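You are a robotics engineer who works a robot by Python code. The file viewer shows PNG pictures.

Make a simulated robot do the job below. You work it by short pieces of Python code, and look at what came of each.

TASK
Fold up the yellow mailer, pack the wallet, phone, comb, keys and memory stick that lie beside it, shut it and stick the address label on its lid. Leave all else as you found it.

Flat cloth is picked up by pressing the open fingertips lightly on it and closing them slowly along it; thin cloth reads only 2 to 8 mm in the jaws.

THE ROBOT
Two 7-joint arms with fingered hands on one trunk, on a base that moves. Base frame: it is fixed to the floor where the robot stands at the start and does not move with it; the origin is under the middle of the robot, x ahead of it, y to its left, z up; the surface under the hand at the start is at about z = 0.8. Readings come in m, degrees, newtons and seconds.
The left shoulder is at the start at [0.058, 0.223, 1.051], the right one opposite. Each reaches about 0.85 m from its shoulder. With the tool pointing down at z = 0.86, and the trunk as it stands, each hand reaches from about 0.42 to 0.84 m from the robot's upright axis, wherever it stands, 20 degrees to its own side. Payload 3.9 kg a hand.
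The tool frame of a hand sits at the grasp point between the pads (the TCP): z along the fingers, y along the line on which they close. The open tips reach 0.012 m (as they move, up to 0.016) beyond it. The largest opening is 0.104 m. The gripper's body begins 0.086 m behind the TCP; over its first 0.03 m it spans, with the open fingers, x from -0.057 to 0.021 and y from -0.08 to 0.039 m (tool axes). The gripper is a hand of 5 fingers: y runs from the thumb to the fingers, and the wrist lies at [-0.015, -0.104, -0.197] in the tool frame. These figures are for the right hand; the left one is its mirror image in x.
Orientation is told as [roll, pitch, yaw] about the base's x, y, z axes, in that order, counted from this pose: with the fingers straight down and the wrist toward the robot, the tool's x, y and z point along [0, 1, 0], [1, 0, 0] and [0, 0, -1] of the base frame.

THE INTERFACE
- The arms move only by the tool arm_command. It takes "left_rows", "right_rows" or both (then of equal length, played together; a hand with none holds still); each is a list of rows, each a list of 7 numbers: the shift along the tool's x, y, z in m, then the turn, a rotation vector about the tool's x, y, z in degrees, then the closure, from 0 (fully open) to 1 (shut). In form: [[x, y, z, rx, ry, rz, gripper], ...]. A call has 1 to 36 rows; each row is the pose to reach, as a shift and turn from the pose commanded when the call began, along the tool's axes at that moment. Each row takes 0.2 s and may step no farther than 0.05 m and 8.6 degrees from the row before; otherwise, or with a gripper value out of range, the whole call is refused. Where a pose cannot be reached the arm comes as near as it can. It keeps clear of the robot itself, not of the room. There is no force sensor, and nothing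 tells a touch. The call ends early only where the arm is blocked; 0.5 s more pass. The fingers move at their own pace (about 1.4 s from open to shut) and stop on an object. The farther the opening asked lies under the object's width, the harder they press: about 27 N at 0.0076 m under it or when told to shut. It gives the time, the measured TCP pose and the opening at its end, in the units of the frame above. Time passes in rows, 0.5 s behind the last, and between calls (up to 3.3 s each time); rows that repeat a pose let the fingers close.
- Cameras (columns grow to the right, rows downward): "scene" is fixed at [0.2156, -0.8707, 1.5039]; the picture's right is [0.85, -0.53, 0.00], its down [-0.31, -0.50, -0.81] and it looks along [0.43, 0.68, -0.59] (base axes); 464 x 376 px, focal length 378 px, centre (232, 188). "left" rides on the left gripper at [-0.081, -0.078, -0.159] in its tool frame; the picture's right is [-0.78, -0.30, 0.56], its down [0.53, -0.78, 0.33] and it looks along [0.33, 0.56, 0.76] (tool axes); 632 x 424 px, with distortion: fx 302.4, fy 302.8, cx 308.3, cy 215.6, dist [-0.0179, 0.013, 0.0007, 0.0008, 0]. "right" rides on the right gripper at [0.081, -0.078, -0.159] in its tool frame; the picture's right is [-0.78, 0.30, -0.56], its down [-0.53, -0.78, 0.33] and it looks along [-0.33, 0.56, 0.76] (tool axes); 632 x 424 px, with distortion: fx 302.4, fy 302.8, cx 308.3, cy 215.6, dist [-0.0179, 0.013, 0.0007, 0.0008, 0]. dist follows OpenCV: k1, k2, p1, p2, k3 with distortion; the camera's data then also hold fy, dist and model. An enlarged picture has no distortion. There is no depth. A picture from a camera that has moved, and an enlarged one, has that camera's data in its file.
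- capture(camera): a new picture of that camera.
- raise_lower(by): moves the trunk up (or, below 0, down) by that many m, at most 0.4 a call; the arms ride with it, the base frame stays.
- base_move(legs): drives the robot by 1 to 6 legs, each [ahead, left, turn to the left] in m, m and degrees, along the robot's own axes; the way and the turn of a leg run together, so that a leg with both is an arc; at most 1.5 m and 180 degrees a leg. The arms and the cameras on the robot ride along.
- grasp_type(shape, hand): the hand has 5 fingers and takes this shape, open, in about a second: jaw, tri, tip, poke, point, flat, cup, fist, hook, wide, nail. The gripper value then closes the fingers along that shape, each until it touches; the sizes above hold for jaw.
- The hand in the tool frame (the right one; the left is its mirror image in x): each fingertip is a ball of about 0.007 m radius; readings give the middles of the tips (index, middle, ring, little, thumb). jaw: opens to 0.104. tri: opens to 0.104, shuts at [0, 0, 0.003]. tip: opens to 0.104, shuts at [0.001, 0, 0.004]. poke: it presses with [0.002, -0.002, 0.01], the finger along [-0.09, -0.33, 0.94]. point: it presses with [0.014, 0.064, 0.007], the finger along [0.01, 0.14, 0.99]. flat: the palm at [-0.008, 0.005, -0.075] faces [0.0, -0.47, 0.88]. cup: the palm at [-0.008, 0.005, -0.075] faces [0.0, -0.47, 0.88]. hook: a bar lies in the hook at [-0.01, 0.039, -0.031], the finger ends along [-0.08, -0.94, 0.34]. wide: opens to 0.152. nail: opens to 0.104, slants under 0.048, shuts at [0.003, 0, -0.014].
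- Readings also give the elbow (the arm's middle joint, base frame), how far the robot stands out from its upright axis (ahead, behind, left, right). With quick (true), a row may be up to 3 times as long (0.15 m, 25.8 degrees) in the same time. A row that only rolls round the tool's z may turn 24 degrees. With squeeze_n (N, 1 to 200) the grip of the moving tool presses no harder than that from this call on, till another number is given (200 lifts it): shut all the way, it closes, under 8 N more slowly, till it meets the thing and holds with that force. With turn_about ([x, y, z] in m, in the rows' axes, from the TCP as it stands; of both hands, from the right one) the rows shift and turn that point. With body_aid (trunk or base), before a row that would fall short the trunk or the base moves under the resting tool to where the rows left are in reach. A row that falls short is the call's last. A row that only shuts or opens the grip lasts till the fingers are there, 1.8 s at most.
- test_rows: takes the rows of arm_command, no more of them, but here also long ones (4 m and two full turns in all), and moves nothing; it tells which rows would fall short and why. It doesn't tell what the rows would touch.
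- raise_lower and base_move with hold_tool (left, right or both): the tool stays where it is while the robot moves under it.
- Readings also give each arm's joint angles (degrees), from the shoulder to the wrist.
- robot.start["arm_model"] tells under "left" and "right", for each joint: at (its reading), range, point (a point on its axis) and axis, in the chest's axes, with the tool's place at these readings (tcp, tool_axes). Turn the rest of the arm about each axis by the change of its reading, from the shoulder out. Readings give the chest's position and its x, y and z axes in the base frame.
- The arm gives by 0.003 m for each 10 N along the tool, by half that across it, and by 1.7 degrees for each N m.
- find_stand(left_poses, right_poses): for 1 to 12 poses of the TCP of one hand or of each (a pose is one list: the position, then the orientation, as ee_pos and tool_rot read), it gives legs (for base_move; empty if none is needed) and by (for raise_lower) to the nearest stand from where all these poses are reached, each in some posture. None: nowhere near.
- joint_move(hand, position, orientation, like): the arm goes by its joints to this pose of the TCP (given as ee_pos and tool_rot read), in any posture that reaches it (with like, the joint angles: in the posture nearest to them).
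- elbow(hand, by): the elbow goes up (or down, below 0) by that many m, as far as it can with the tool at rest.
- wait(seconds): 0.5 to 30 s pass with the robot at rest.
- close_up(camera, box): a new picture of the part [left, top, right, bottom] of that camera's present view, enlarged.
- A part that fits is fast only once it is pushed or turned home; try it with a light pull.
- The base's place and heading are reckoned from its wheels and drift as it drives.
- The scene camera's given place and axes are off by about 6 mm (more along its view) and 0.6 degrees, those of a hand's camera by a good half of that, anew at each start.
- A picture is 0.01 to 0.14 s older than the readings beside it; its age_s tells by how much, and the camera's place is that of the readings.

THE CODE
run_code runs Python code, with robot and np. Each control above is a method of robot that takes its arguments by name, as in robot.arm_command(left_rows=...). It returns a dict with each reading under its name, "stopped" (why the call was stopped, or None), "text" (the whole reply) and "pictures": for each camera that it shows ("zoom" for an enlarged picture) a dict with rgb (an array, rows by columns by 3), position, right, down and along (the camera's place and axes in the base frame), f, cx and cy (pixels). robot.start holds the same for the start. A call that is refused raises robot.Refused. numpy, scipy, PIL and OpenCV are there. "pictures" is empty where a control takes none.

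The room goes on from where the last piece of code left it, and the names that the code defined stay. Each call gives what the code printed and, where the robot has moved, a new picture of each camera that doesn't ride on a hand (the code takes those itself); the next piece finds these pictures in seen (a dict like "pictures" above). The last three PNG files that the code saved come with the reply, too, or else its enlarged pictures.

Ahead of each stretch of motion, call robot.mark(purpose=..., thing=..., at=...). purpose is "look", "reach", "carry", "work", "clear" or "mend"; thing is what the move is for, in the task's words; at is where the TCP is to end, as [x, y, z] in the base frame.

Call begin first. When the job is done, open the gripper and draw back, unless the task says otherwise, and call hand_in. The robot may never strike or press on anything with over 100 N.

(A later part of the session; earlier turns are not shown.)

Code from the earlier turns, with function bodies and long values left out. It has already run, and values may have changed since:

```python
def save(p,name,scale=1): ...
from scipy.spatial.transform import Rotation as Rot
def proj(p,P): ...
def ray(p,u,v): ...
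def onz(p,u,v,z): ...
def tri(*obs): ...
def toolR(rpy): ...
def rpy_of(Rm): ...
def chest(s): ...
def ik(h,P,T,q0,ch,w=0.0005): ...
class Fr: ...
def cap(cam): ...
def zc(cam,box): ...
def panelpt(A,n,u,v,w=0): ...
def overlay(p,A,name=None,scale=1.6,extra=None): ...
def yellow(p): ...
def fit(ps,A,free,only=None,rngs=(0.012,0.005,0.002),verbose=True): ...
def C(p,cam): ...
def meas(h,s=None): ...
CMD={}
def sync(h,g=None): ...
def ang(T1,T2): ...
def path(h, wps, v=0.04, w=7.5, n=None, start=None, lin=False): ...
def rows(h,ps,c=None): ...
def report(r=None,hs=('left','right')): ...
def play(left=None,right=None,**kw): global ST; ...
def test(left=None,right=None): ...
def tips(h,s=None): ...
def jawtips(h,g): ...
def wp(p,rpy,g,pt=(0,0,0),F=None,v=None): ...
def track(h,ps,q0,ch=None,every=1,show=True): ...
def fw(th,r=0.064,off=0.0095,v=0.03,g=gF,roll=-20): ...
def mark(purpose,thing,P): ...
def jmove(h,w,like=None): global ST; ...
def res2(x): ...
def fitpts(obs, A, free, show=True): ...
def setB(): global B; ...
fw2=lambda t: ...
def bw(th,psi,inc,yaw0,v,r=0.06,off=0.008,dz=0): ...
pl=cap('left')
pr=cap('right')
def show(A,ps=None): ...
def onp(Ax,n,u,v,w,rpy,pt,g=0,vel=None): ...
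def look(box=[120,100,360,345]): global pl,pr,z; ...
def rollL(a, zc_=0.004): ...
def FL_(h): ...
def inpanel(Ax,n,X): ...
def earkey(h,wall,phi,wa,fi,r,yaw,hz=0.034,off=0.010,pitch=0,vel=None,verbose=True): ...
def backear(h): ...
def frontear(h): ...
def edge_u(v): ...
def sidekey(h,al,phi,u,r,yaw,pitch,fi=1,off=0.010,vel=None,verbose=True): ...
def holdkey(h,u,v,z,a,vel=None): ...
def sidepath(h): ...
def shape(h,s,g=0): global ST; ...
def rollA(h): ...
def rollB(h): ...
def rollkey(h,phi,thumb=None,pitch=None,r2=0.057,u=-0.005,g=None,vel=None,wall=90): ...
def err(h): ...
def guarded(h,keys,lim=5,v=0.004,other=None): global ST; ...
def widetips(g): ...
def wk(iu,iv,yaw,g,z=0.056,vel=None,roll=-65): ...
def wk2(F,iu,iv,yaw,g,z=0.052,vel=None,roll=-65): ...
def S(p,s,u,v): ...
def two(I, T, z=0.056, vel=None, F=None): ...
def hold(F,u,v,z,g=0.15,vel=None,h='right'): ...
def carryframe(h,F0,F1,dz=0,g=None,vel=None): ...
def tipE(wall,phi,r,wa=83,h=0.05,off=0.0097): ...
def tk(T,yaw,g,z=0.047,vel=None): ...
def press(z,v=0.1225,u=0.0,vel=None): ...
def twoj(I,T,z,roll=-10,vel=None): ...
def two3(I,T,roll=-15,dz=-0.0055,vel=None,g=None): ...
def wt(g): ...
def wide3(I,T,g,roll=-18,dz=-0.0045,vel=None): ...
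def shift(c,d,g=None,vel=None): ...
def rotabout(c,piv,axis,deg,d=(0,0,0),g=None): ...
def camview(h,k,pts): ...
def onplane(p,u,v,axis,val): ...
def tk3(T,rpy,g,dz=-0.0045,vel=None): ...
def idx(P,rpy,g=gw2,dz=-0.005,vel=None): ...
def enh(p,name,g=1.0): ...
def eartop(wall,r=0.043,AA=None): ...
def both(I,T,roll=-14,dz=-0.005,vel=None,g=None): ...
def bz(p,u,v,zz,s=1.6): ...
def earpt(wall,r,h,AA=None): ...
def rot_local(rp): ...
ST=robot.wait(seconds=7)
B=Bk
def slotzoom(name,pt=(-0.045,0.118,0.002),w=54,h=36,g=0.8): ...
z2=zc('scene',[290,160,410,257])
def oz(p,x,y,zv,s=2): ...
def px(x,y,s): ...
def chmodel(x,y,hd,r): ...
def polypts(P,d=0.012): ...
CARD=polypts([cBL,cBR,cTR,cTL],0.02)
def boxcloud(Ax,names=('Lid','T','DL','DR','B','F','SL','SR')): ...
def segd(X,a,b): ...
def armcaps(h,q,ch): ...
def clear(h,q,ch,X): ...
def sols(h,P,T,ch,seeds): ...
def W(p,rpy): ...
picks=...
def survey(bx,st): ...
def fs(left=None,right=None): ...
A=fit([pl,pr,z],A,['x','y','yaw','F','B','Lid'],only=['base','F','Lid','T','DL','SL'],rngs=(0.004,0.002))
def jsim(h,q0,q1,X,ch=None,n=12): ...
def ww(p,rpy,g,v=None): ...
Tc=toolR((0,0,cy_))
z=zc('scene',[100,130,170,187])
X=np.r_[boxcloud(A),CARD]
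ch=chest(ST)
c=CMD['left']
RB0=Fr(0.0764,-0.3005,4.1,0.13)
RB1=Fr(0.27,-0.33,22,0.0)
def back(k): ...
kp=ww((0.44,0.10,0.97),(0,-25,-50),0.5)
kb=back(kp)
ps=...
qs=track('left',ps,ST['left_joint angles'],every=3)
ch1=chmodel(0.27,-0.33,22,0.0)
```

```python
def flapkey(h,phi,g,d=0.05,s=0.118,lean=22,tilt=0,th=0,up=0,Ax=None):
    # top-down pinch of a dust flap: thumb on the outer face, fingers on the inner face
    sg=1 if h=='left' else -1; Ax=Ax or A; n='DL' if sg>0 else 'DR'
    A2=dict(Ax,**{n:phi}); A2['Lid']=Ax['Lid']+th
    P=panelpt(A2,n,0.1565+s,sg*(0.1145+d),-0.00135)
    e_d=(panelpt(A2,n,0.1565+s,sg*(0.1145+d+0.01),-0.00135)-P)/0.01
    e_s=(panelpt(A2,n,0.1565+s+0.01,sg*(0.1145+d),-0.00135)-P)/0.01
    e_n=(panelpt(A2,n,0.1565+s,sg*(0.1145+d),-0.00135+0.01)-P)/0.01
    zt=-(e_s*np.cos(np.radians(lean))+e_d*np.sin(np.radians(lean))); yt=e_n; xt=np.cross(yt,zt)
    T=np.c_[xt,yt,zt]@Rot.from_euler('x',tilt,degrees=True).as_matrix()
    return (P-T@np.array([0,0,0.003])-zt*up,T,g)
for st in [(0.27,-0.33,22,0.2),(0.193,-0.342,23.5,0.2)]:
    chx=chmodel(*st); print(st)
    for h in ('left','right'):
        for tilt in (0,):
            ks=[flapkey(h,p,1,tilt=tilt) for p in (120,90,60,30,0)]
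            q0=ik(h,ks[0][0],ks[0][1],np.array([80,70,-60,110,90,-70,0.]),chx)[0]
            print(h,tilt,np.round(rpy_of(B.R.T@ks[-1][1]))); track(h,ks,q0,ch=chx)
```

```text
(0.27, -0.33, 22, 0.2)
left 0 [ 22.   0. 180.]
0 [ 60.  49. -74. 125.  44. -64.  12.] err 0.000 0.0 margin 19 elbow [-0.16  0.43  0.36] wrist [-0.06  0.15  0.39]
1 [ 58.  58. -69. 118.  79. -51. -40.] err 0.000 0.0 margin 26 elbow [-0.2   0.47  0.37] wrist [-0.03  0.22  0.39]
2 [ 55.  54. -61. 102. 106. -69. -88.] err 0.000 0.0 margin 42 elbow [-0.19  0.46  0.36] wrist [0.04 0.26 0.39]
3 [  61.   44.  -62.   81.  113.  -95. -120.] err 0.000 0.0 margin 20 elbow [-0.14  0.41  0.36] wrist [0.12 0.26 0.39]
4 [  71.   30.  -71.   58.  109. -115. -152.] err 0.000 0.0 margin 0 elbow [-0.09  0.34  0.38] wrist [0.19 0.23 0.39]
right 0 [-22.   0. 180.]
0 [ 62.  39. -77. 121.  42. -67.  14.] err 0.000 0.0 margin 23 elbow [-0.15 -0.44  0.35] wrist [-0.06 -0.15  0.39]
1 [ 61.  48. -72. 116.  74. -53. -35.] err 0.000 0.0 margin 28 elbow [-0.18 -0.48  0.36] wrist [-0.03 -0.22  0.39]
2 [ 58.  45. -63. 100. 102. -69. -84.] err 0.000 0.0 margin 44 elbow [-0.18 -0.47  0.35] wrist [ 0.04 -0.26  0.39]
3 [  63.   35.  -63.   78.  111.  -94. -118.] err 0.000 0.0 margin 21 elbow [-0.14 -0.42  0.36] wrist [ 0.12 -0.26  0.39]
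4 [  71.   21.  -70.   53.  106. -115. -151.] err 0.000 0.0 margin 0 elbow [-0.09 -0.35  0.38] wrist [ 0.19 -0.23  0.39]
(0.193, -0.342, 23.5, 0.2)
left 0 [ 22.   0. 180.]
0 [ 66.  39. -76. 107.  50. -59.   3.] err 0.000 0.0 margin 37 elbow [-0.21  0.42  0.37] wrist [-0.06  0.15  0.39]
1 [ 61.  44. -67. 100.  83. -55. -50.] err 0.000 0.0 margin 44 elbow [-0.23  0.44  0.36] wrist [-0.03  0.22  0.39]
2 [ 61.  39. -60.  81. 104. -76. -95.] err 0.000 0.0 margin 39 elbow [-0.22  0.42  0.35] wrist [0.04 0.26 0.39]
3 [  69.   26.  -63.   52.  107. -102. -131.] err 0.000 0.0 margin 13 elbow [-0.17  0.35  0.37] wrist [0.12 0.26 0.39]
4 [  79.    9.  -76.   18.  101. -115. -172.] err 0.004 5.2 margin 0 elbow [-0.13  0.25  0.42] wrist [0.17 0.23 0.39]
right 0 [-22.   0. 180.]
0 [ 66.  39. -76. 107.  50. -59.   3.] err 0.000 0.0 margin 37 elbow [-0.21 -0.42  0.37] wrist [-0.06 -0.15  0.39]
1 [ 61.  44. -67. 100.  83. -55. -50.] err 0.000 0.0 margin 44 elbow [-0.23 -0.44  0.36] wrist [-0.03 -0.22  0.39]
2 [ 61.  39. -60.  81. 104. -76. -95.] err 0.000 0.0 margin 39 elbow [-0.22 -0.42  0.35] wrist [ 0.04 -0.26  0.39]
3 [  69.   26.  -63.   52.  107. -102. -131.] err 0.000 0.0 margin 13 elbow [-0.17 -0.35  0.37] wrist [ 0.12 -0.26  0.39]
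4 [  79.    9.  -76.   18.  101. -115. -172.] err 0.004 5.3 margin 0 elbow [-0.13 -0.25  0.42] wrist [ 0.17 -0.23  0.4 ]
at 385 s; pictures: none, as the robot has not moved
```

```python
for p,rp in [((0.47,0.10,0.96),(0,0,-40)),((0.47,0.10,0.96),(15,0,-40)),((0.47,0.12,0.96),(15,0,-30))]:
    kp=ww(p,rp,0.5); kb=back(kp)
    ps=path('left',[wp((0.0,0.0,0.05),(0,0,0),0.5,v=0.03),wp((-0.01,0.01,0.13),(0,0,-3),0.5),kb],v=0.048)
    qs=track('left',ps,ST['left_joint angles'],show=False); q1=ik('left',kp[0],kp[1],qs[-1],ch1)[0]
    print(np.round(kb[0],3),np.round(rpy_of(kb[1])),np.round(qs[-1]),np.round(q1),min(clear('left',q,ch,X)[0] for q in qs),clear('left',q1,ch1,X),camview('left',kp,[(0,0,0),(0,-0.1,0.08),(0,0.1,0)]))
kr=ww((0.90,-0.44,0.93),(0,0,-3),0.1); kb=back(kr); print(kb[0],rpy_of(kb[1]))
q1=ik('right',kb[0],kb[1],np.array([80,40,-60,80,60,-80,60.]),ch)[0]; print(np.round(q1),np.round(ik('right',kr[0],kr[1],q1,ch1)[0]))
jsim('right',ST['right_joint angles'],q1,X)
```

```text
[0.399 0.047 1.09 ] [  0.   0. -58.] [ 69.  86. -47. 116. 117. -77. -31.] [ 74.  95. -44. 122. 122. -74. -32.] 0.042 (0.137, 'hand') (array([-0.126,  0.328,  0.315]), [[378.0, 83.0], [354.0, -16.0], [378.0, 143.0]])
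[0.399 0.047 1.09 ] [ 15.   0. -58.] [ 76.  93. -55. 126. 108. -66. -32.] [ 82. 102. -51. 133. 114. -64. -33.] 0.042 (0.144, 'hand') (array([-0.16 ,  0.311,  0.289]), [[392.0, 45.0], [348.0, -59.0], [398.0, 114.0]])
[0.405 0.066 1.09 ] [ 15.   0. -48.] [ 77.  94. -56. 127. 102. -66. -23.] [ 83. 103. -52. 133. 108. -64. -24.] 0.042 (0.15, 'hand') (array([-0.153,  0.304,  0.289]), [[439.0, 2.0], [408.0, -134.0], [433.0, 83.0]])
[ 0.6421 -0.5988  1.06  ] [  0.    0.  -20.9]
[ 81.  56. -63.  99.  53. -92.  60.] [ 86.  60. -59. 109.  55. -96.  63.]
([0.47, -0.45, 1.05], 0.17, (0.287, 'hand'))
([0.47, -0.39, 1.09], 0.18, (0.293, 'hand'))
([0.47, -0.35, 1.15], 0.21, (0.294, 'hand'))
([0.49, -0.33, 1.22], 0.21, (0.301, 'hand'))
([0.53, -0.33, 1.28], 0.21, (0.31, 'hand'))
([0.59, -0.35, 1.32], 0.21, (0.317, 'hand'))
([0.65, -0.39, 1.32], 0.22, (0.321, 'hand'))
([0.7, -0.43, 1.3], 0.22, (0.324, 'hand'))
([0.74, -0.48, 1.25], 0.23, (0.327, 'hand'))
([0.74, -0.53, 1.18], 0.22, (0.317, 'cam'))
([0.7, -0.57, 1.11], 0.22, (0.304, 'cam'))
([0.64, -0.6, 1.06], 0.26, (0.3, 'cam'))
at 385 s; pictures: none, as the robot has not moved
```

```python
kp=ww((0.47,0.10,0.96),(0,0,-40),0.5); kb=back(kp)
ps=path('left',[wp((0.0,0.0,0.05),(0,0,0),0.5,v=0.03),wp((-0.01,0.01,0.13),(0,0,-3),0.5),kb],v=0.048)
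mark('clear','comb',kb[0])
play(left=ps)
look([0,0,464,376]); enh(pl,'a.png')
phoneP=np.array([1.013,-0.374,0.806])
mark('reach','phone',phoneP)
kr=ww((0.90,-0.44,0.93),(0,0,-3),0.4); kb=back(kr)
try:
    jmove('right',kb,like=[81,56,-63,99,53,-92,60])
except robot.Refused as e: print('refused',e)
print(ST['text'])
look([0,0,464,376]); enh(pl,'b.png'); enh(pr,'c.png')
```

```text
["left joints allow a turn about the tool's z of: [150.0, -100.0]"]
t 389.4
left box [-0.1067  0.2757  0.2842] rpy [  0.2  -0.2 -81.4] err mm [-1.8  1.4 -2.2] deg 0.3 gap 0.0529 q [ 68.  87. -47. 116. 117. -76. -31.]
right box [-0.2366 -0.2074  0.2419] rpy [ 0.1  0.1 69.2] err mm [ 3.  -0.3  1.9] deg 0.2 gap 0.0624 q [ 55.  44. -29. 112. -82.  98. 150.]
t 394.1 None
left box [-0.1049  0.2754  0.2859] rpy [  0.2  -0.2 -81.4] err mm [-0.   1.1 -0.5] deg 0.3 gap 0.0529 q [ 68.  87. -47. 116. 117. -76. -31.]
right box [-0.1394 -0.415   0.2563] rpy [ -0.1  -0.2 -44.6] err mm [ 0.4  0.2 -0.1] deg 0.3 gap 0.0625 q [ 81.  56. -64. 100.  53. -92.  61.]
t: 394.1
left_ee_pos: [0.3984, 0.0482, 1.0895]
left_tool_rot: [0.2, -0.2, -57.9]
left_finger_gap: 0.0529
left_shape: nail
left_fingertips: [[0.0, 0.033, -0.0104], [0.0092, -0.0037, -0.0466], [0.0247, -0.0066, -0.0565], [0.0359, -0.0079, -0.0621], [-0.0001, -0.0347, -0.0114]]
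left_joint angles: [68.3, 87.2, -46.6, 116.5, 117.2, -76.4, -31.2]
left_elbow: [0.0868, 0.2528, 1.189]
right_ee_pos: [0.6424, -0.5985, 1.0599]
right_tool_rot: [-0.1, -0.2, -21.1]
right_finger_gap: 0.0625
right_shape: jaw
right_fingertips: [[0.0062, 0.0382, 0.0041], [-0.0107, 0.0379, 0.0039], [-0.0282, 0.0378, 0.0], [-0.0425, 0.0407, -0.0123], [0.0002, -0.0376, 0.003]]
right_joint angles: [81.4, 56.0, -63.6, 99.9, 53.3, -91.8, 61.2]
right_elbow: [0.3269, -0.7678, 1.1614]
trunk travel left (down, up): [-0.304, 0.088]
robot x, y, heading: [0.0764, -0.3005, 4.1]
stands out: [0.605, 0.365, 0.616, 0.56]
chest position: [0.054, -0.3028, 1.1897]
chest axes: [[0.9969, 0.0726, -0.0298], [-0.0726, 0.9974, -0.0004], [0.0297, 0.0026, 0.9996]]
at 394 s; pictures: scene, a.png, b.png, c.png
```

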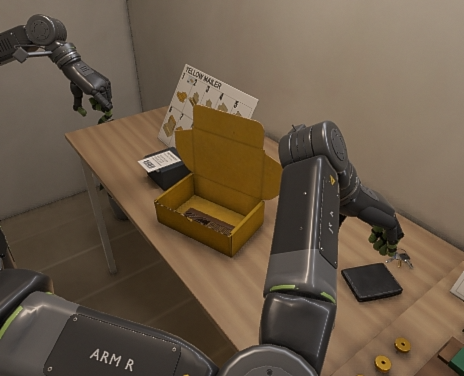

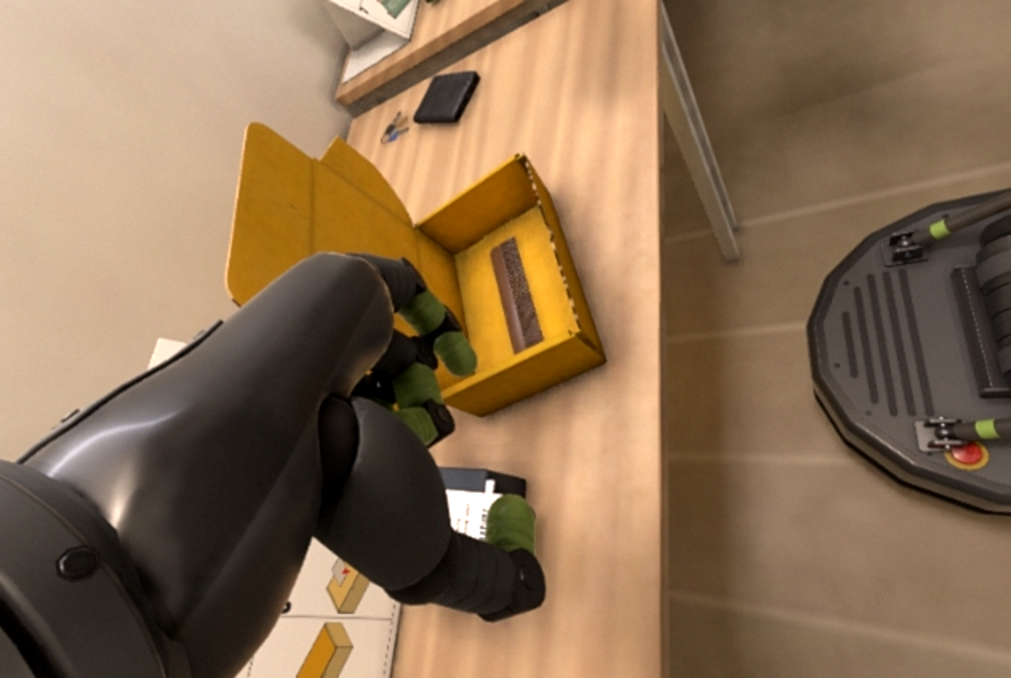

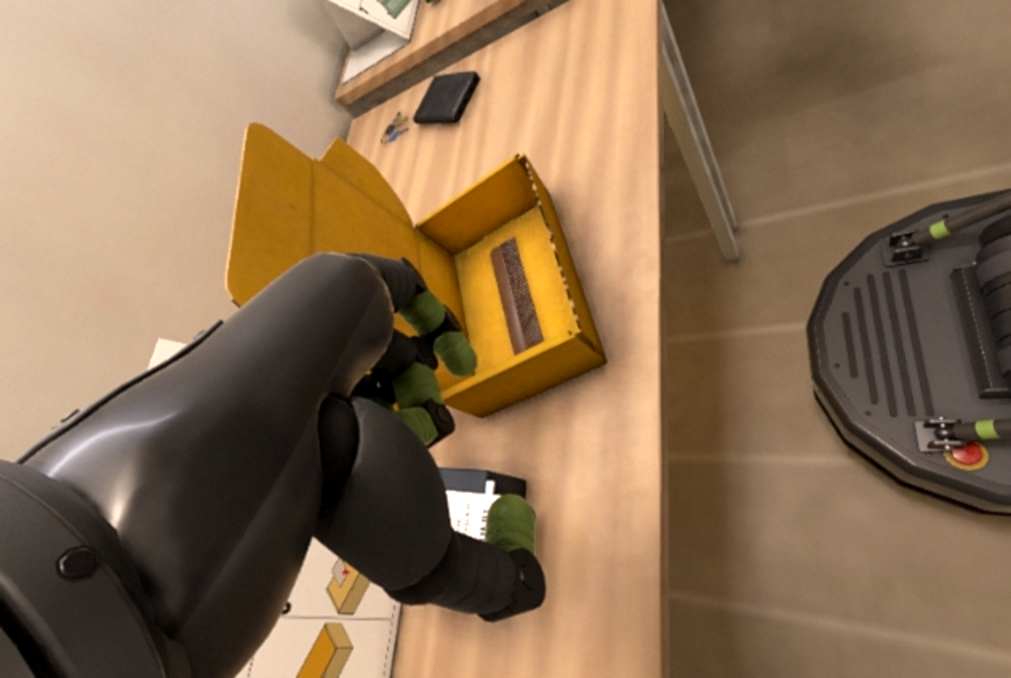

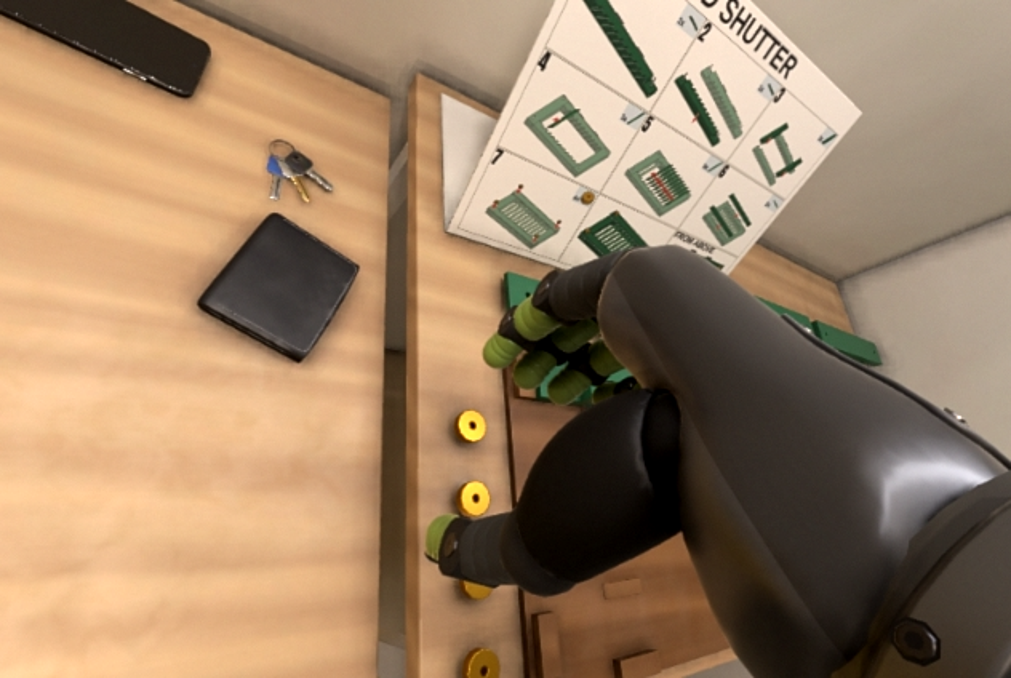

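```python
prA=pr; plA=pl
zk=zc('right',[140,76,236,140]); save(zk,'a.png',1.5)
zw=zc('right',[90,122,255,232]); save(zw,'b.png',1.5)
zl=zc('left',[195,0,345,100]); save(zl,'c.png',1.5)
print('leg',onz(pl,*px(731,260,1.6),0.0))
print('t2 far corner',tri((pr,*px(417,73,1.6)),(pl,*px(336,97,1.6))))
print('t2 card corner',tri((pr,*px(446,230,1.6)),(pl,*px(411,39,1.6))))
print('t1 far corner',onz(pr,*px(390,99,1.6),0.801), onz(pr,*px(175,0,1.6),0.801))
```

```text
leg [ 0.5014 -0.6251  0.    ]
t2 far corner (array([ 1.0887, -0.6389,  0.8554]), [0.0051, 0.0051])
t2 card corner (array([ 0.8926, -0.685 ,  0.8555]), [0.0062, 0.0062])
t1 far corner [ 1.1042 -0.629   0.801 ] [ 1.0904 -0.4095  0.801 ]
at 394 s; pictures: a.png, b.png, c.png
```

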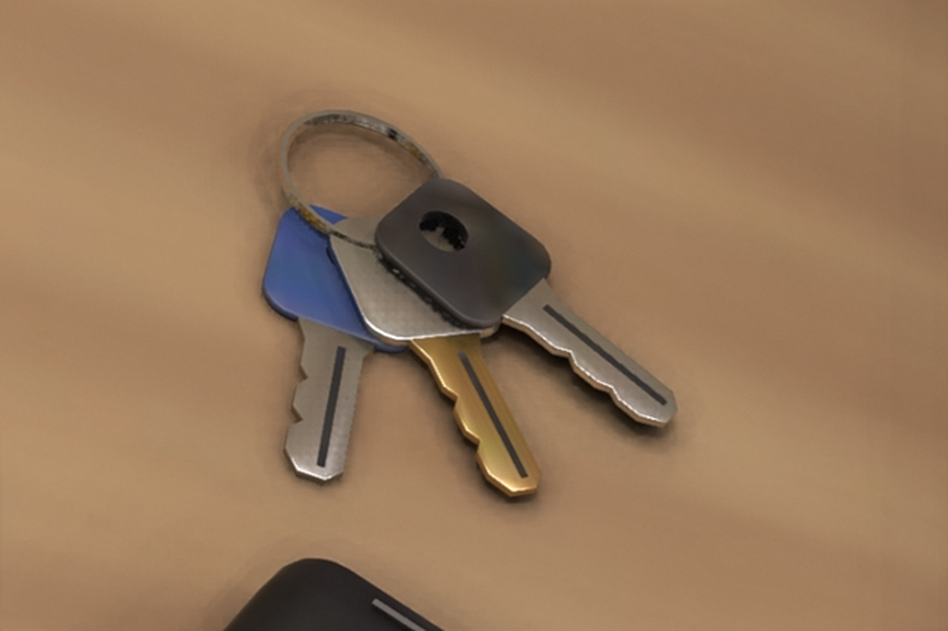

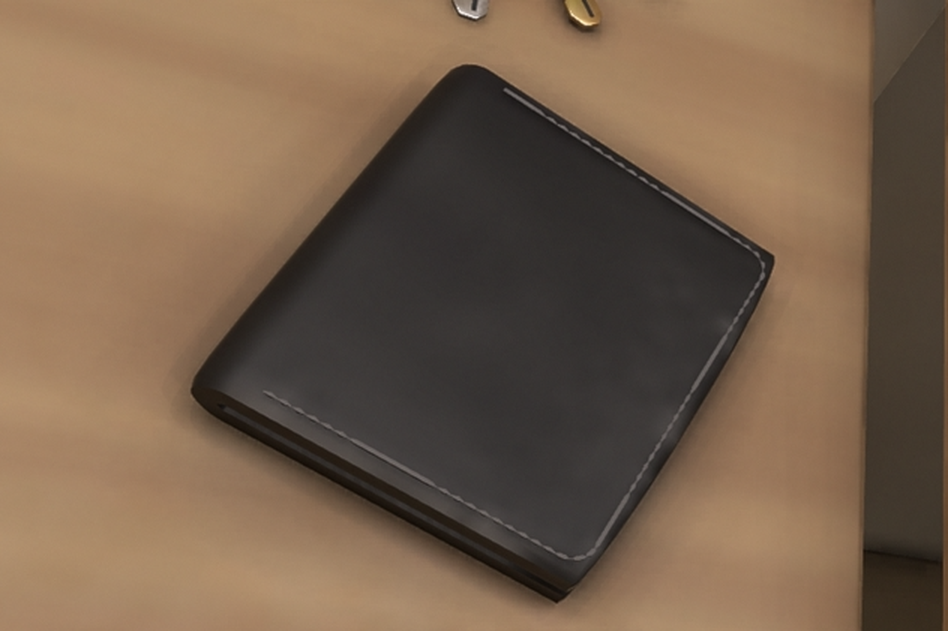

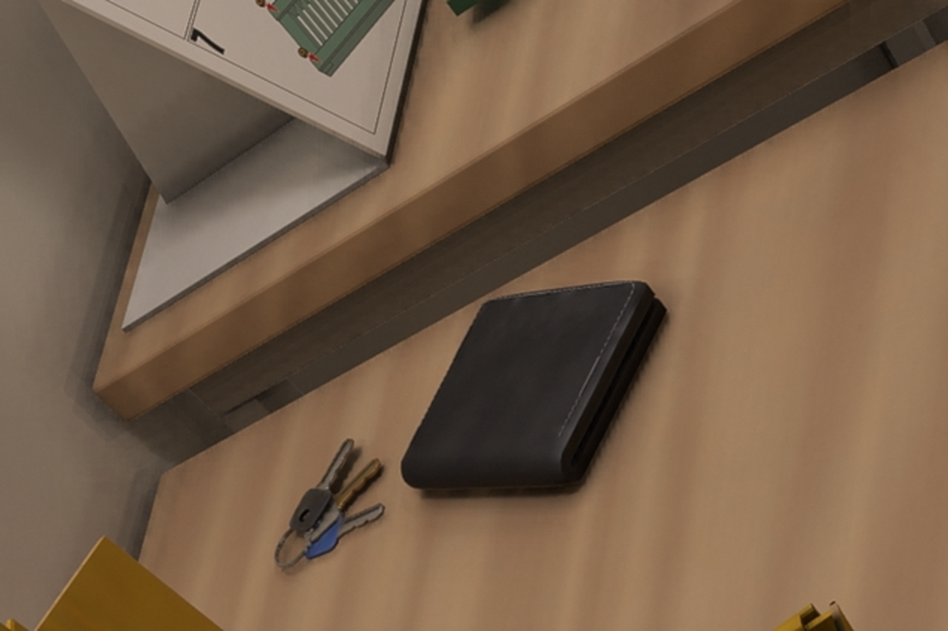

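```python
def arc(frm,to):
    R_=Rot.from_euler('z',-(frm[2]+to[2])/2,degrees=True).as_matrix(); d=R_@np.array([to[0]-frm[0],to[1]-frm[1],0]); a=np.radians(to[2]-frm[2])
    s=1 if abs(a)<1e-6 else np.sin(a/2)/(a/2)
    return [float(d[0]/s),float(d[1]/s),float(to[2]-frm[2])]
A=fit([pl,z],A,['x','y','yaw','F','B','Lid'],only=['base','F','Lid','T','DR','SL','SR'],rngs=(0.005,0.002)); setB(); Aold=dict(A)
leg=arc(ST['robot x, y, heading'],(0.265,-0.33,22)); print(leg)
mark('reach','phone',phoneP)
ST=robot.base_move(legs=[leg]); print(ST['text'])
```

```text
{'x': 0.6056, 'y': -0.1633, 'yaw': 24.1195, 'F': 83.6156, 'B': 84.7437, 'Lid': 7.0211} n 186 med mm 1.22
[0.17779011320746452, -0.0716151209169471, 17.9]
t: 396.2
left_ee_pos: [0.4725, 0.1008, 1.0879]
left_tool_rot: [0.1, 0.1, -40.3]
left_finger_gap: 0.0529
left_shape: nail
left_fingertips: [[0.0, 0.033, -0.0104], [0.0092, -0.0037, -0.0466], [0.0247, -0.0066, -0.0565], [0.0359, -0.0079, -0.0621], [-0.0001, -0.0347, -0.0114]]
left_joint angles: [68.3, 87.0, -46.6, 116.3, 117.1, -76.7, -31.1]
left_elbow: [0.1161, 0.1993, 1.189]
right_ee_pos: [0.9019, -0.4409, 1.0581]
right_tool_rot: [-0.1, -0.1, -3.5]
right_finger_gap: 0.0625
right_shape: jaw
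right_fingertips: [[0.0062, 0.0382, 0.0041], [-0.0107, 0.0379, 0.0039], [-0.0282, 0.0378, 0.0], [-0.0425, 0.0407, -0.0123], [0.0002, -0.0376, 0.003]]
right_joint angles: [81.4, 56.0, -63.6, 99.8, 53.3, -91.8, 61.2]
right_elbow: [0.6513, -0.6995, 1.161]
trunk travel left (down, up): [-0.304, 0.088]
robot x, y, heading: [0.27, -0.3259, 21.7]
stands out: [0.606, 0.365, 0.616, 0.561]
chest position: [0.2517, -0.3365, 1.188]
chest axes: [[0.928, 0.3713, -0.0309], [-0.3715, 0.9284, -0.0001], [0.0287, 0.0116, 0.9995]]
at 396 s; pictures: scene
```

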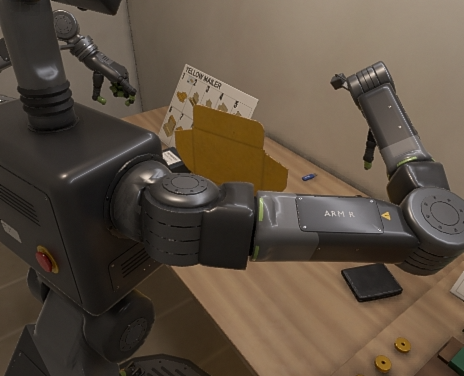

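```python
sync('left'); sync('right')
look([0,200,232,376])
A=fit([pl],A,['x','y','yaw'],only=['base','F','Lid','T','DR','SL','SR'],rngs=(0.012,0.005,0.002))
overlay(pl,A,'a.png'); enh(pr,'b.png'); enh(z,'c.png',0.7)
```

```text
{'x': 0.6034, 'y': -0.1618, 'yaw': 23.3831} n 73 med mm 1.00
at 396 s; pictures: a.png, b.png, c.png
```

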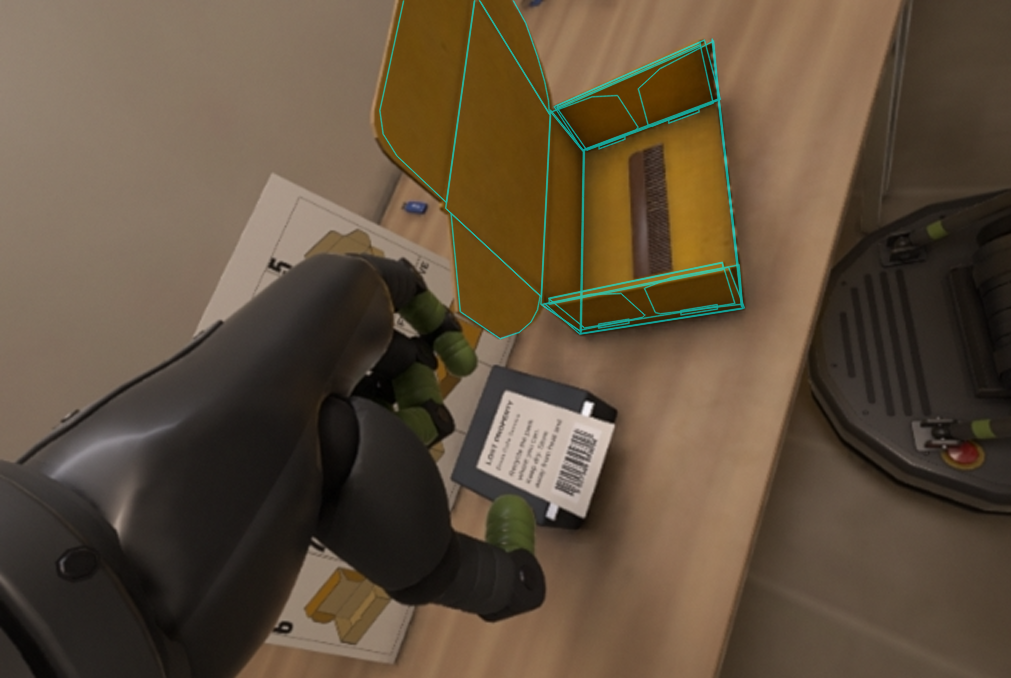

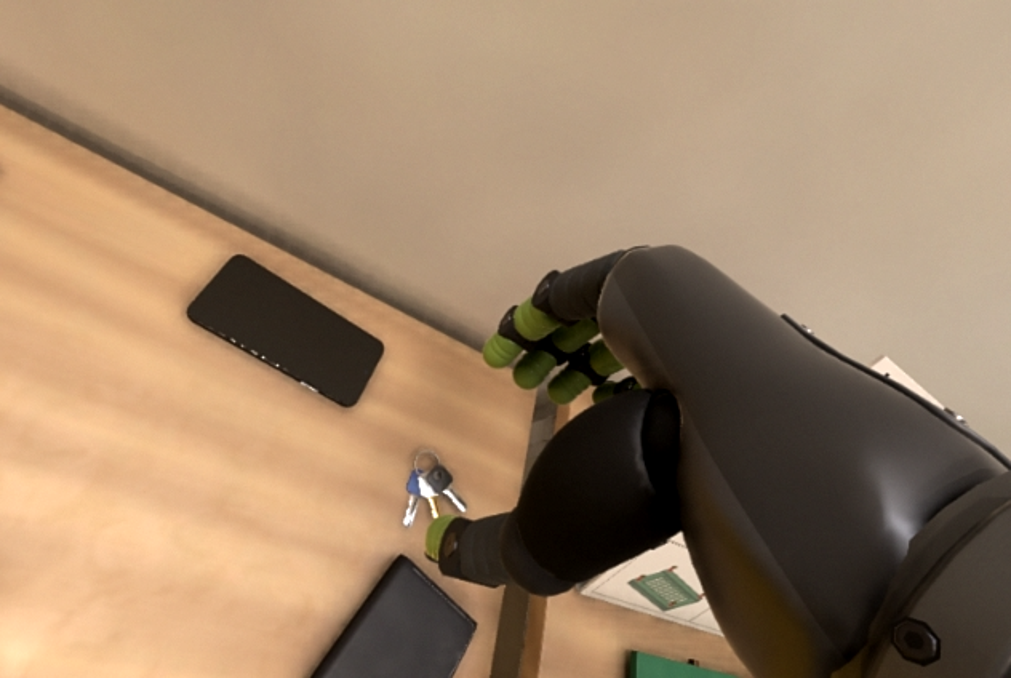

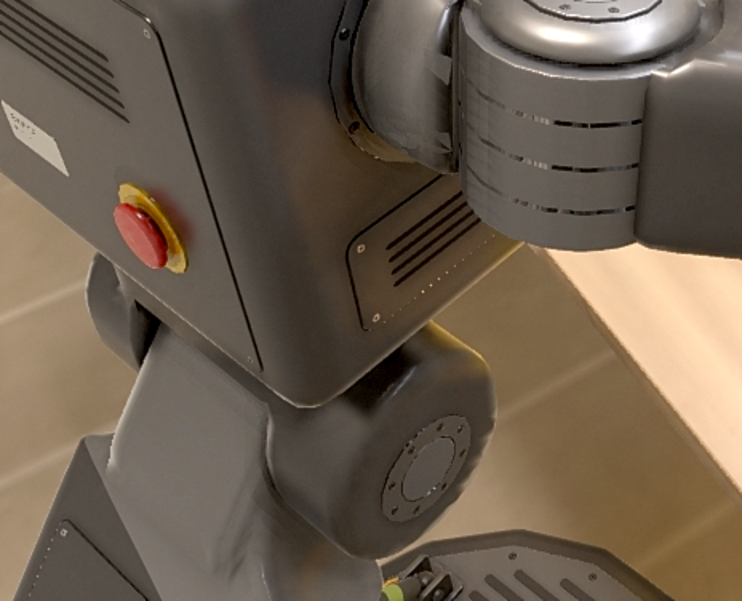

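```python
RBc=Fr(0.27,-0.3259,21.7,0)
def onpl(p,x,y,P0,n):
    o,d=ray(p,x,y); return o+d*((P0-o)@n)/(d@n)
for x,y in [(305,405),(525,243),(430,468),(495,400)]:
    Xw=onpl(z,*px(x,y,1.6),RBc.w((0,-0.14,0)),RBc.R[:,1]); print(np.round(RBc.b(Xw),3),np.round(Xw,3))
setB()
zp=zc('right',[105,150,255,260]); save(zp,'a.png',1.5)
zk2=zc('right',[225,272,315,332]); save(zk2,'b.png',1.5)
print('edge',[np.round(onz(pr,*px(x,y,1.6),0.801),3) for x,y in [(0,104),(250,232),(482,352)]])
for n in ('phone','keys','stickR30','stickR20','wallet'):
    q,ep,er=ik('right',*picks[n][1],np.array(ST['right_joint angles']),chest(ST)); print(n,np.round(q),round(ep,3))
```

```text
[-0.093 -0.14   1.041] [ 0.235 -0.49   1.041]
[ 0.045 -0.14   1.026] [ 0.363 -0.439  1.026]
[-0.041 -0.14   0.929] [ 0.283 -0.471  0.929]
[ 0.007 -0.14   0.933] [ 0.329 -0.453  0.933]
edge [array([ 1.074, -0.115,  0.801]), array([ 1.088, -0.295,  0.801]), array([ 1.106, -0.546,  0.801])]
phone [ 67.  30. -73.  51.  40. -56.  56.] 0.0
keys [  44.   48.  -30.   51.   94.  -71. -105.] 0.0
stickR30 [ 70.  -2. -52.  12.  72. -33. -76.] 0.0
stickR20 [ 72.  -3. -50.   7.  78. -36. -79.] 0.007
wallet [ 35.  76. -54.  89. 109. -44. -55.] 0.0
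at 396 s; pictures: a.png, b.png
```

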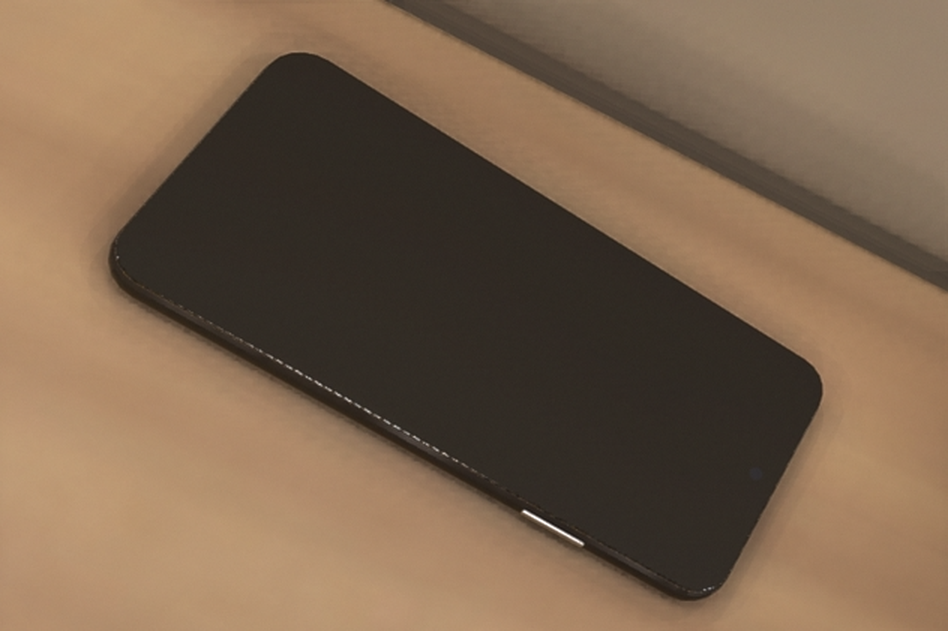

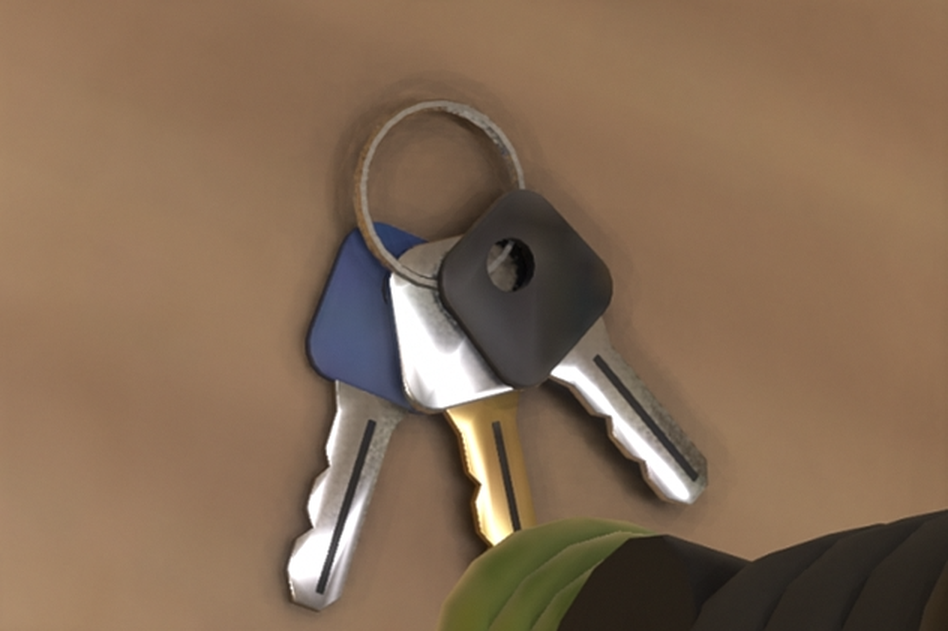

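```python
zt=0.801+0.008
E={'far':[(340,66),(790,350)],'near':[(140,286),(660,580)],'left':[(125,225),(265,68)],'right':[(820,410),(735,568)]}
for k_,v_ in E.items(): print(k_,[np.round(onz(zp,*px(x,y,1.5),zt),4) for x,y in v_])
print('button',tri((zp,*px(523,513,1.5)),(z2,*px(588,476,2))),tri((zp,*px(583,544,1.5)),(z2,*px(620,501,2))))
KP={'blue tip':((322,478),(313,606)),'black tip':((668,420),(696,500)),'hole':((443,231),(510,264)),'blueL':((263,288),(308,355)),'blackR':((549,258),(612,290)),'blackTop':((440,179),(518,190)),'blackBot':((487,326),(525,386)),'slit':((342,348),(373,422)),'slit2':((547,306),(597,356))}
for k_,(a,b) in KP.items(): print(k_,tri((zk,*px(*a,1.5)),(zk2,*px(*b,1.5))))
print('ring',[np.round(onz(zk2,*px(x,y,1.5),0.807),4) for x,y in [(435,100),(357,190),(524,185),(440,285)]])
```

```text
far [array([ 1.0603, -0.3084,  0.809 ]), array([ 1.0526, -0.4331,  0.809 ])]
near [array([ 0.989 , -0.3023,  0.809 ]), array([ 0.981 , -0.4286,  0.809 ])]
left [array([ 0.9999, -0.2929,  0.809 ]), array([ 1.05  , -0.2961,  0.809 ])]
right [array([ 1.0414, -0.4468,  0.809 ]), array([ 0.9921, -0.4437,  0.809 ])]
button (array([ 0.9836, -0.394 ,  0.8005]), [0.0006, 0.0006]) (array([ 0.9833, -0.4095,  0.8   ]), [0.0008, 0.0008])
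blue tip (array([ 0.9112, -0.5323,  0.7942]), [0.0005, 0.0005])
black tip (array([ 0.9426, -0.5809,  0.7994]), [0.0002, 0.0002])
hole (array([ 0.9622, -0.5416,  0.7998]), [0.0003, 0.0003])
blueL (array([ 0.9401, -0.5184,  0.7969]), [0.0004, 0.0004])
blackR (array([ 0.9649, -0.5579,  0.8003]), [0.0003, 0.0003])
blackTop (array([ 0.9727, -0.5395,  0.7993]), [0.0004, 0.0004])
blackBot (array([ 0.9481, -0.5507,  0.7981]), [0.0006, 0.0006])
slit (array([ 0.9357, -0.5312,  0.7955]), [0.0003, 0.0003])
slit2 (array([ 0.9555, -0.559 ,  0.7998]), [0.0003, 0.0003])
ring [array([ 0.9763, -0.5194,  0.807 ]), array([ 0.9601, -0.5129,  0.807 ]), array([ 0.9708, -0.5364,  0.807 ]), array([ 0.953 , -0.5291,  0.807 ])]
at 396 s; pictures: none, as the robot has not moved
```

```python
phoneP=np.array([1.0195,-0.3705,0.801]); Tp=toolR((0,0,-3.6))
mark('reach','phone',phoneP+[0,0.005,0.011])
ps=path('right',[(phoneP+[-0.02,-0.008,0.13],Tp,0.2),(phoneP+[-0.002,0.005,0.05],Tp,0.14,0.025)],v=0.045)
test(right=ps); play(right=ps)
print(ST['right_fingertips'],ST['right_elbow'])
look([330,180,430,261]); enh(pr,'b.png'); save(z,'c.png',2)
```

```text
9 rows: every row is in reach
right fingertips at the last pose, as now bent (base frame): [[1.055, -0.361, 0.849], [1.054, -0.378, 0.849], [1.053, -0.395, 0.853], [1.054, -0.411, 0.865], [0.979, -0.363, 0.85]]
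["right joints allow a turn about the tool's z of: [40.0, -60.0]"]
t 398.9
left box [-0.0167  0.2941  0.2846] rpy [  0.1   0.1 -63.7] err mm [-0.7  1.1  0.3] deg 0.0 gap 0.0529 q [ 68.  87. -46. 116. 117. -77. -31.]
right box [ 0.2994 -0.35    0.0511] rpy [ -0.1  -0.2 -26.9] err mm [0.1 1.4 3.7] deg 0.2 gap 0.0917 q [ 70.  30. -70.  54.  40. -61.  56.]
[[0.0061, 0.0514, 0.0049], [-0.0113, 0.0519, 0.0038], [-0.0274, 0.0517, 0.001], [-0.0423, 0.0508, -0.0156], [0.0007, -0.0525, 0.0032]] [0.6774, -0.5675, 1.0843]
at 399 s; pictures: scene, b.png, c.png
```

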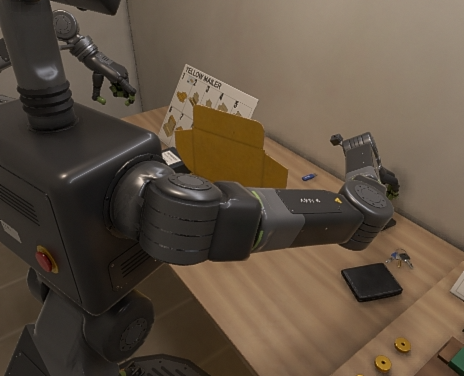

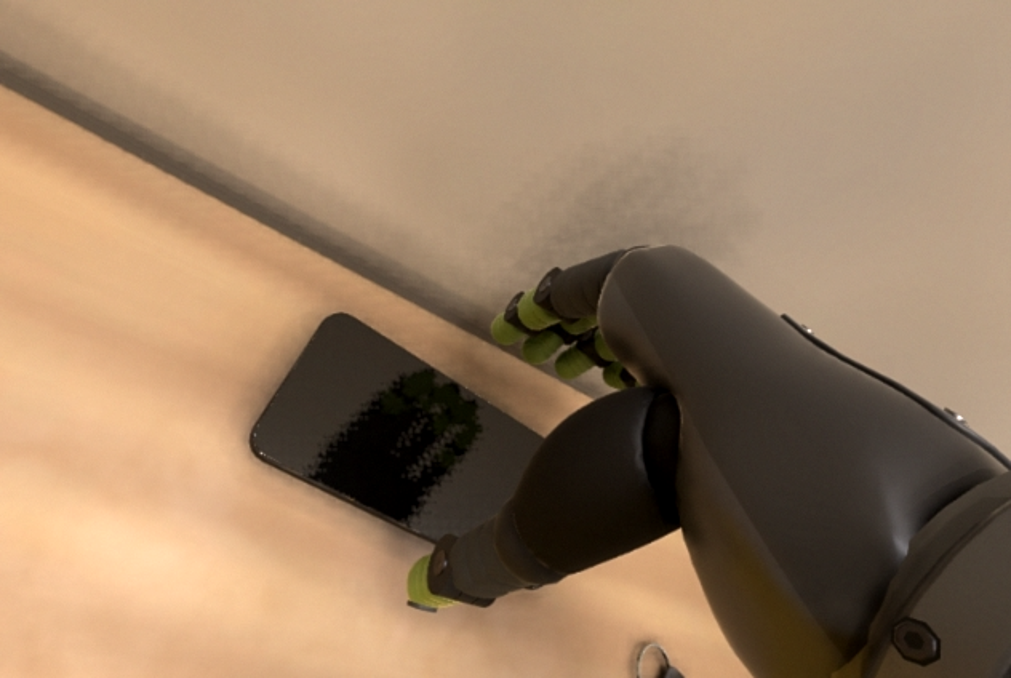

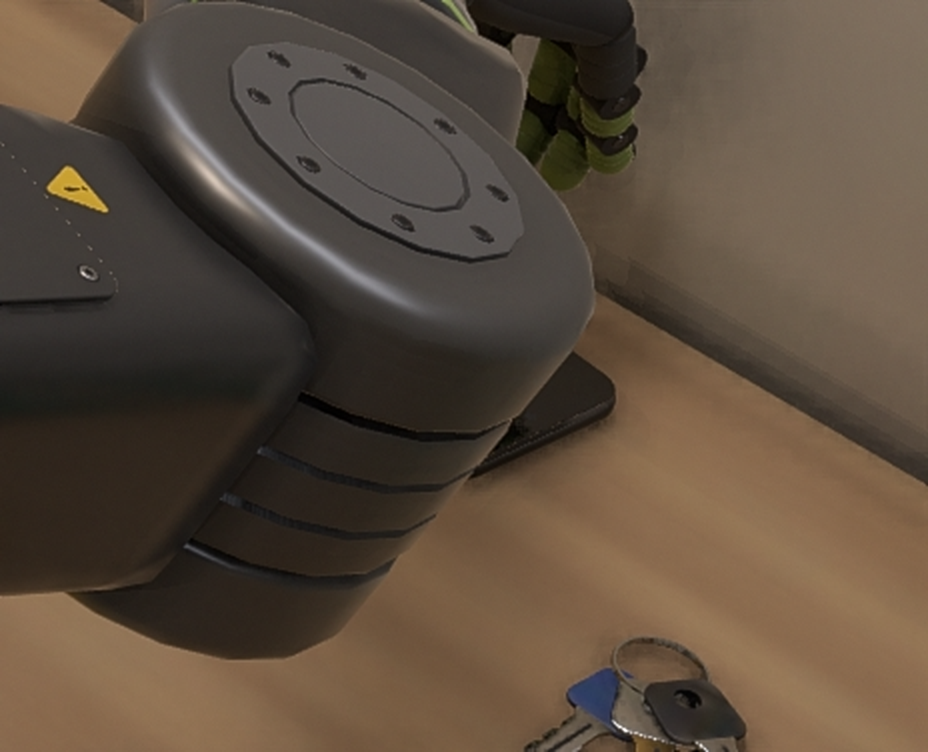

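```python
zp2=zc('right',[145,185,385,345]); enh(zp2,'a.png',0.7)
for zt in (0.809,0.805):
    print(zt,[np.round(onz(pr,*px(x,y,1.6),zt),4) for x,y in [(355,318),(530,428),(257,423),(322,322),(268,457),(420,530)]])
    print('   ',[np.round(onz(zp,*px(x,y,1.5),zt),4) for x,y in [(340,66),(790,350),(125,225),(265,68),(140,286)]])
c=proj(pr,[0.97,-0.52,0.805]); zk3=zc('right',[c[0]-36,376,c[0]+36,424]); save(zk3,'b.png',1.5)
```

```text
0.809 [array([ 1.0601, -0.3064,  0.809 ]), array([ 1.0541, -0.4126,  0.809 ]), array([ 0.9995, -0.2918,  0.809 ]), array([ 1.0502, -0.2947,  0.809 ]), array([ 0.9897, -0.3012,  0.809 ]), array([ 0.9861, -0.3699,  0.809 ])]
    [array([ 1.0603, -0.3084,  0.809 ]), array([ 1.0526, -0.4331,  0.809 ]), array([ 0.9999, -0.2929,  0.809 ]), array([ 1.05  , -0.2961,  0.809 ]), array([ 0.989 , -0.3023,  0.809 ])]
0.805 [array([ 1.0624, -0.3069,  0.805 ]), array([ 1.0563, -0.4152,  0.805 ]), array([ 1.0005, -0.292 ,  0.805 ]), array([ 1.0523, -0.295 ,  0.805 ]), array([ 0.9905, -0.3016,  0.805 ]), array([ 0.9869, -0.3717,  0.805 ])]
    [array([ 1.0626, -0.3079,  0.805 ]), array([ 1.0548, -0.4339,  0.805 ]), array([ 1.0016, -0.2923,  0.805 ]), array([ 1.0522, -0.2954,  0.805 ]), array([ 0.9906, -0.3017,  0.805 ])]
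at 399 s; pictures: a.png, b.png
```

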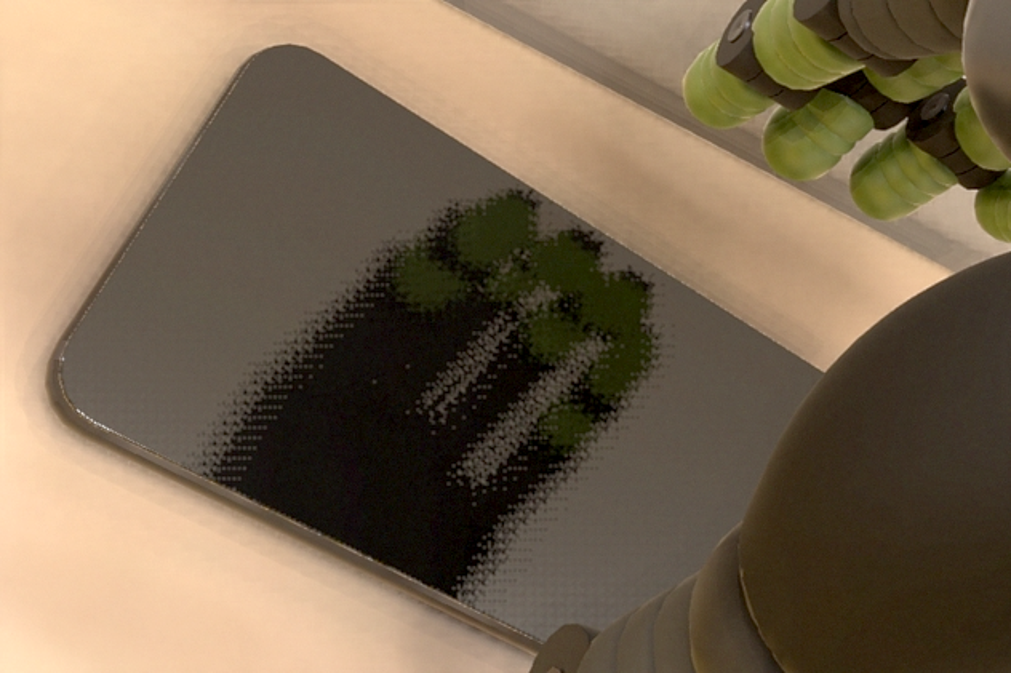

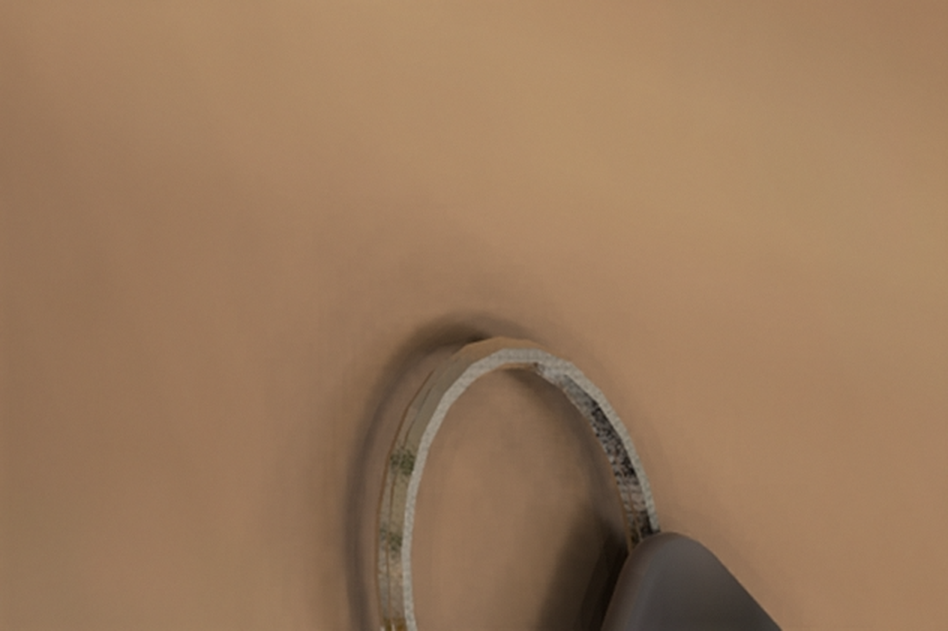

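```python
gp=np.array([1.021,-0.3655,0.0])
ps=path('right',[(gp+[0,0,0.825],Tp,0.19,0.015),(gp+[0,0,0.8085],Tp,0.19,0.007)])
play(right=ps); print(np.round(tips('right'),4))
pr=cap('right'); zp2=zc('right',[130,170,400,400]); enh(zp2,'a.png',0.7)
```

```text
["right joints allow a turn about the tool's z of: [30.0, -50.0]"]
t 400.4
left box [-0.017   0.2942  0.2847] rpy [  0.1   0.1 -63.7] err mm [-1.   1.2  0.4] deg 0.0 gap 0.0529 q [ 68.  87. -46. 116. 117. -77. -31.]
right box [ 0.3017 -0.3522  0.0081] rpy [ -0.   -0.2 -26.9] err mm [-0.7  0.5  3.2] deg 0.2 gap 0.0829 q [ 66.  27. -70.  48.  38. -56.  56.]
[[ 1.0697 -0.3624  0.8076]
 [ 1.0686 -0.3796  0.8074]
 [ 1.0688 -0.3961  0.8115]
 [ 1.0678 -0.4105  0.828 ]
 [ 0.9703 -0.3616  0.8085]]
at 400 s; pictures: scene, a.png
```

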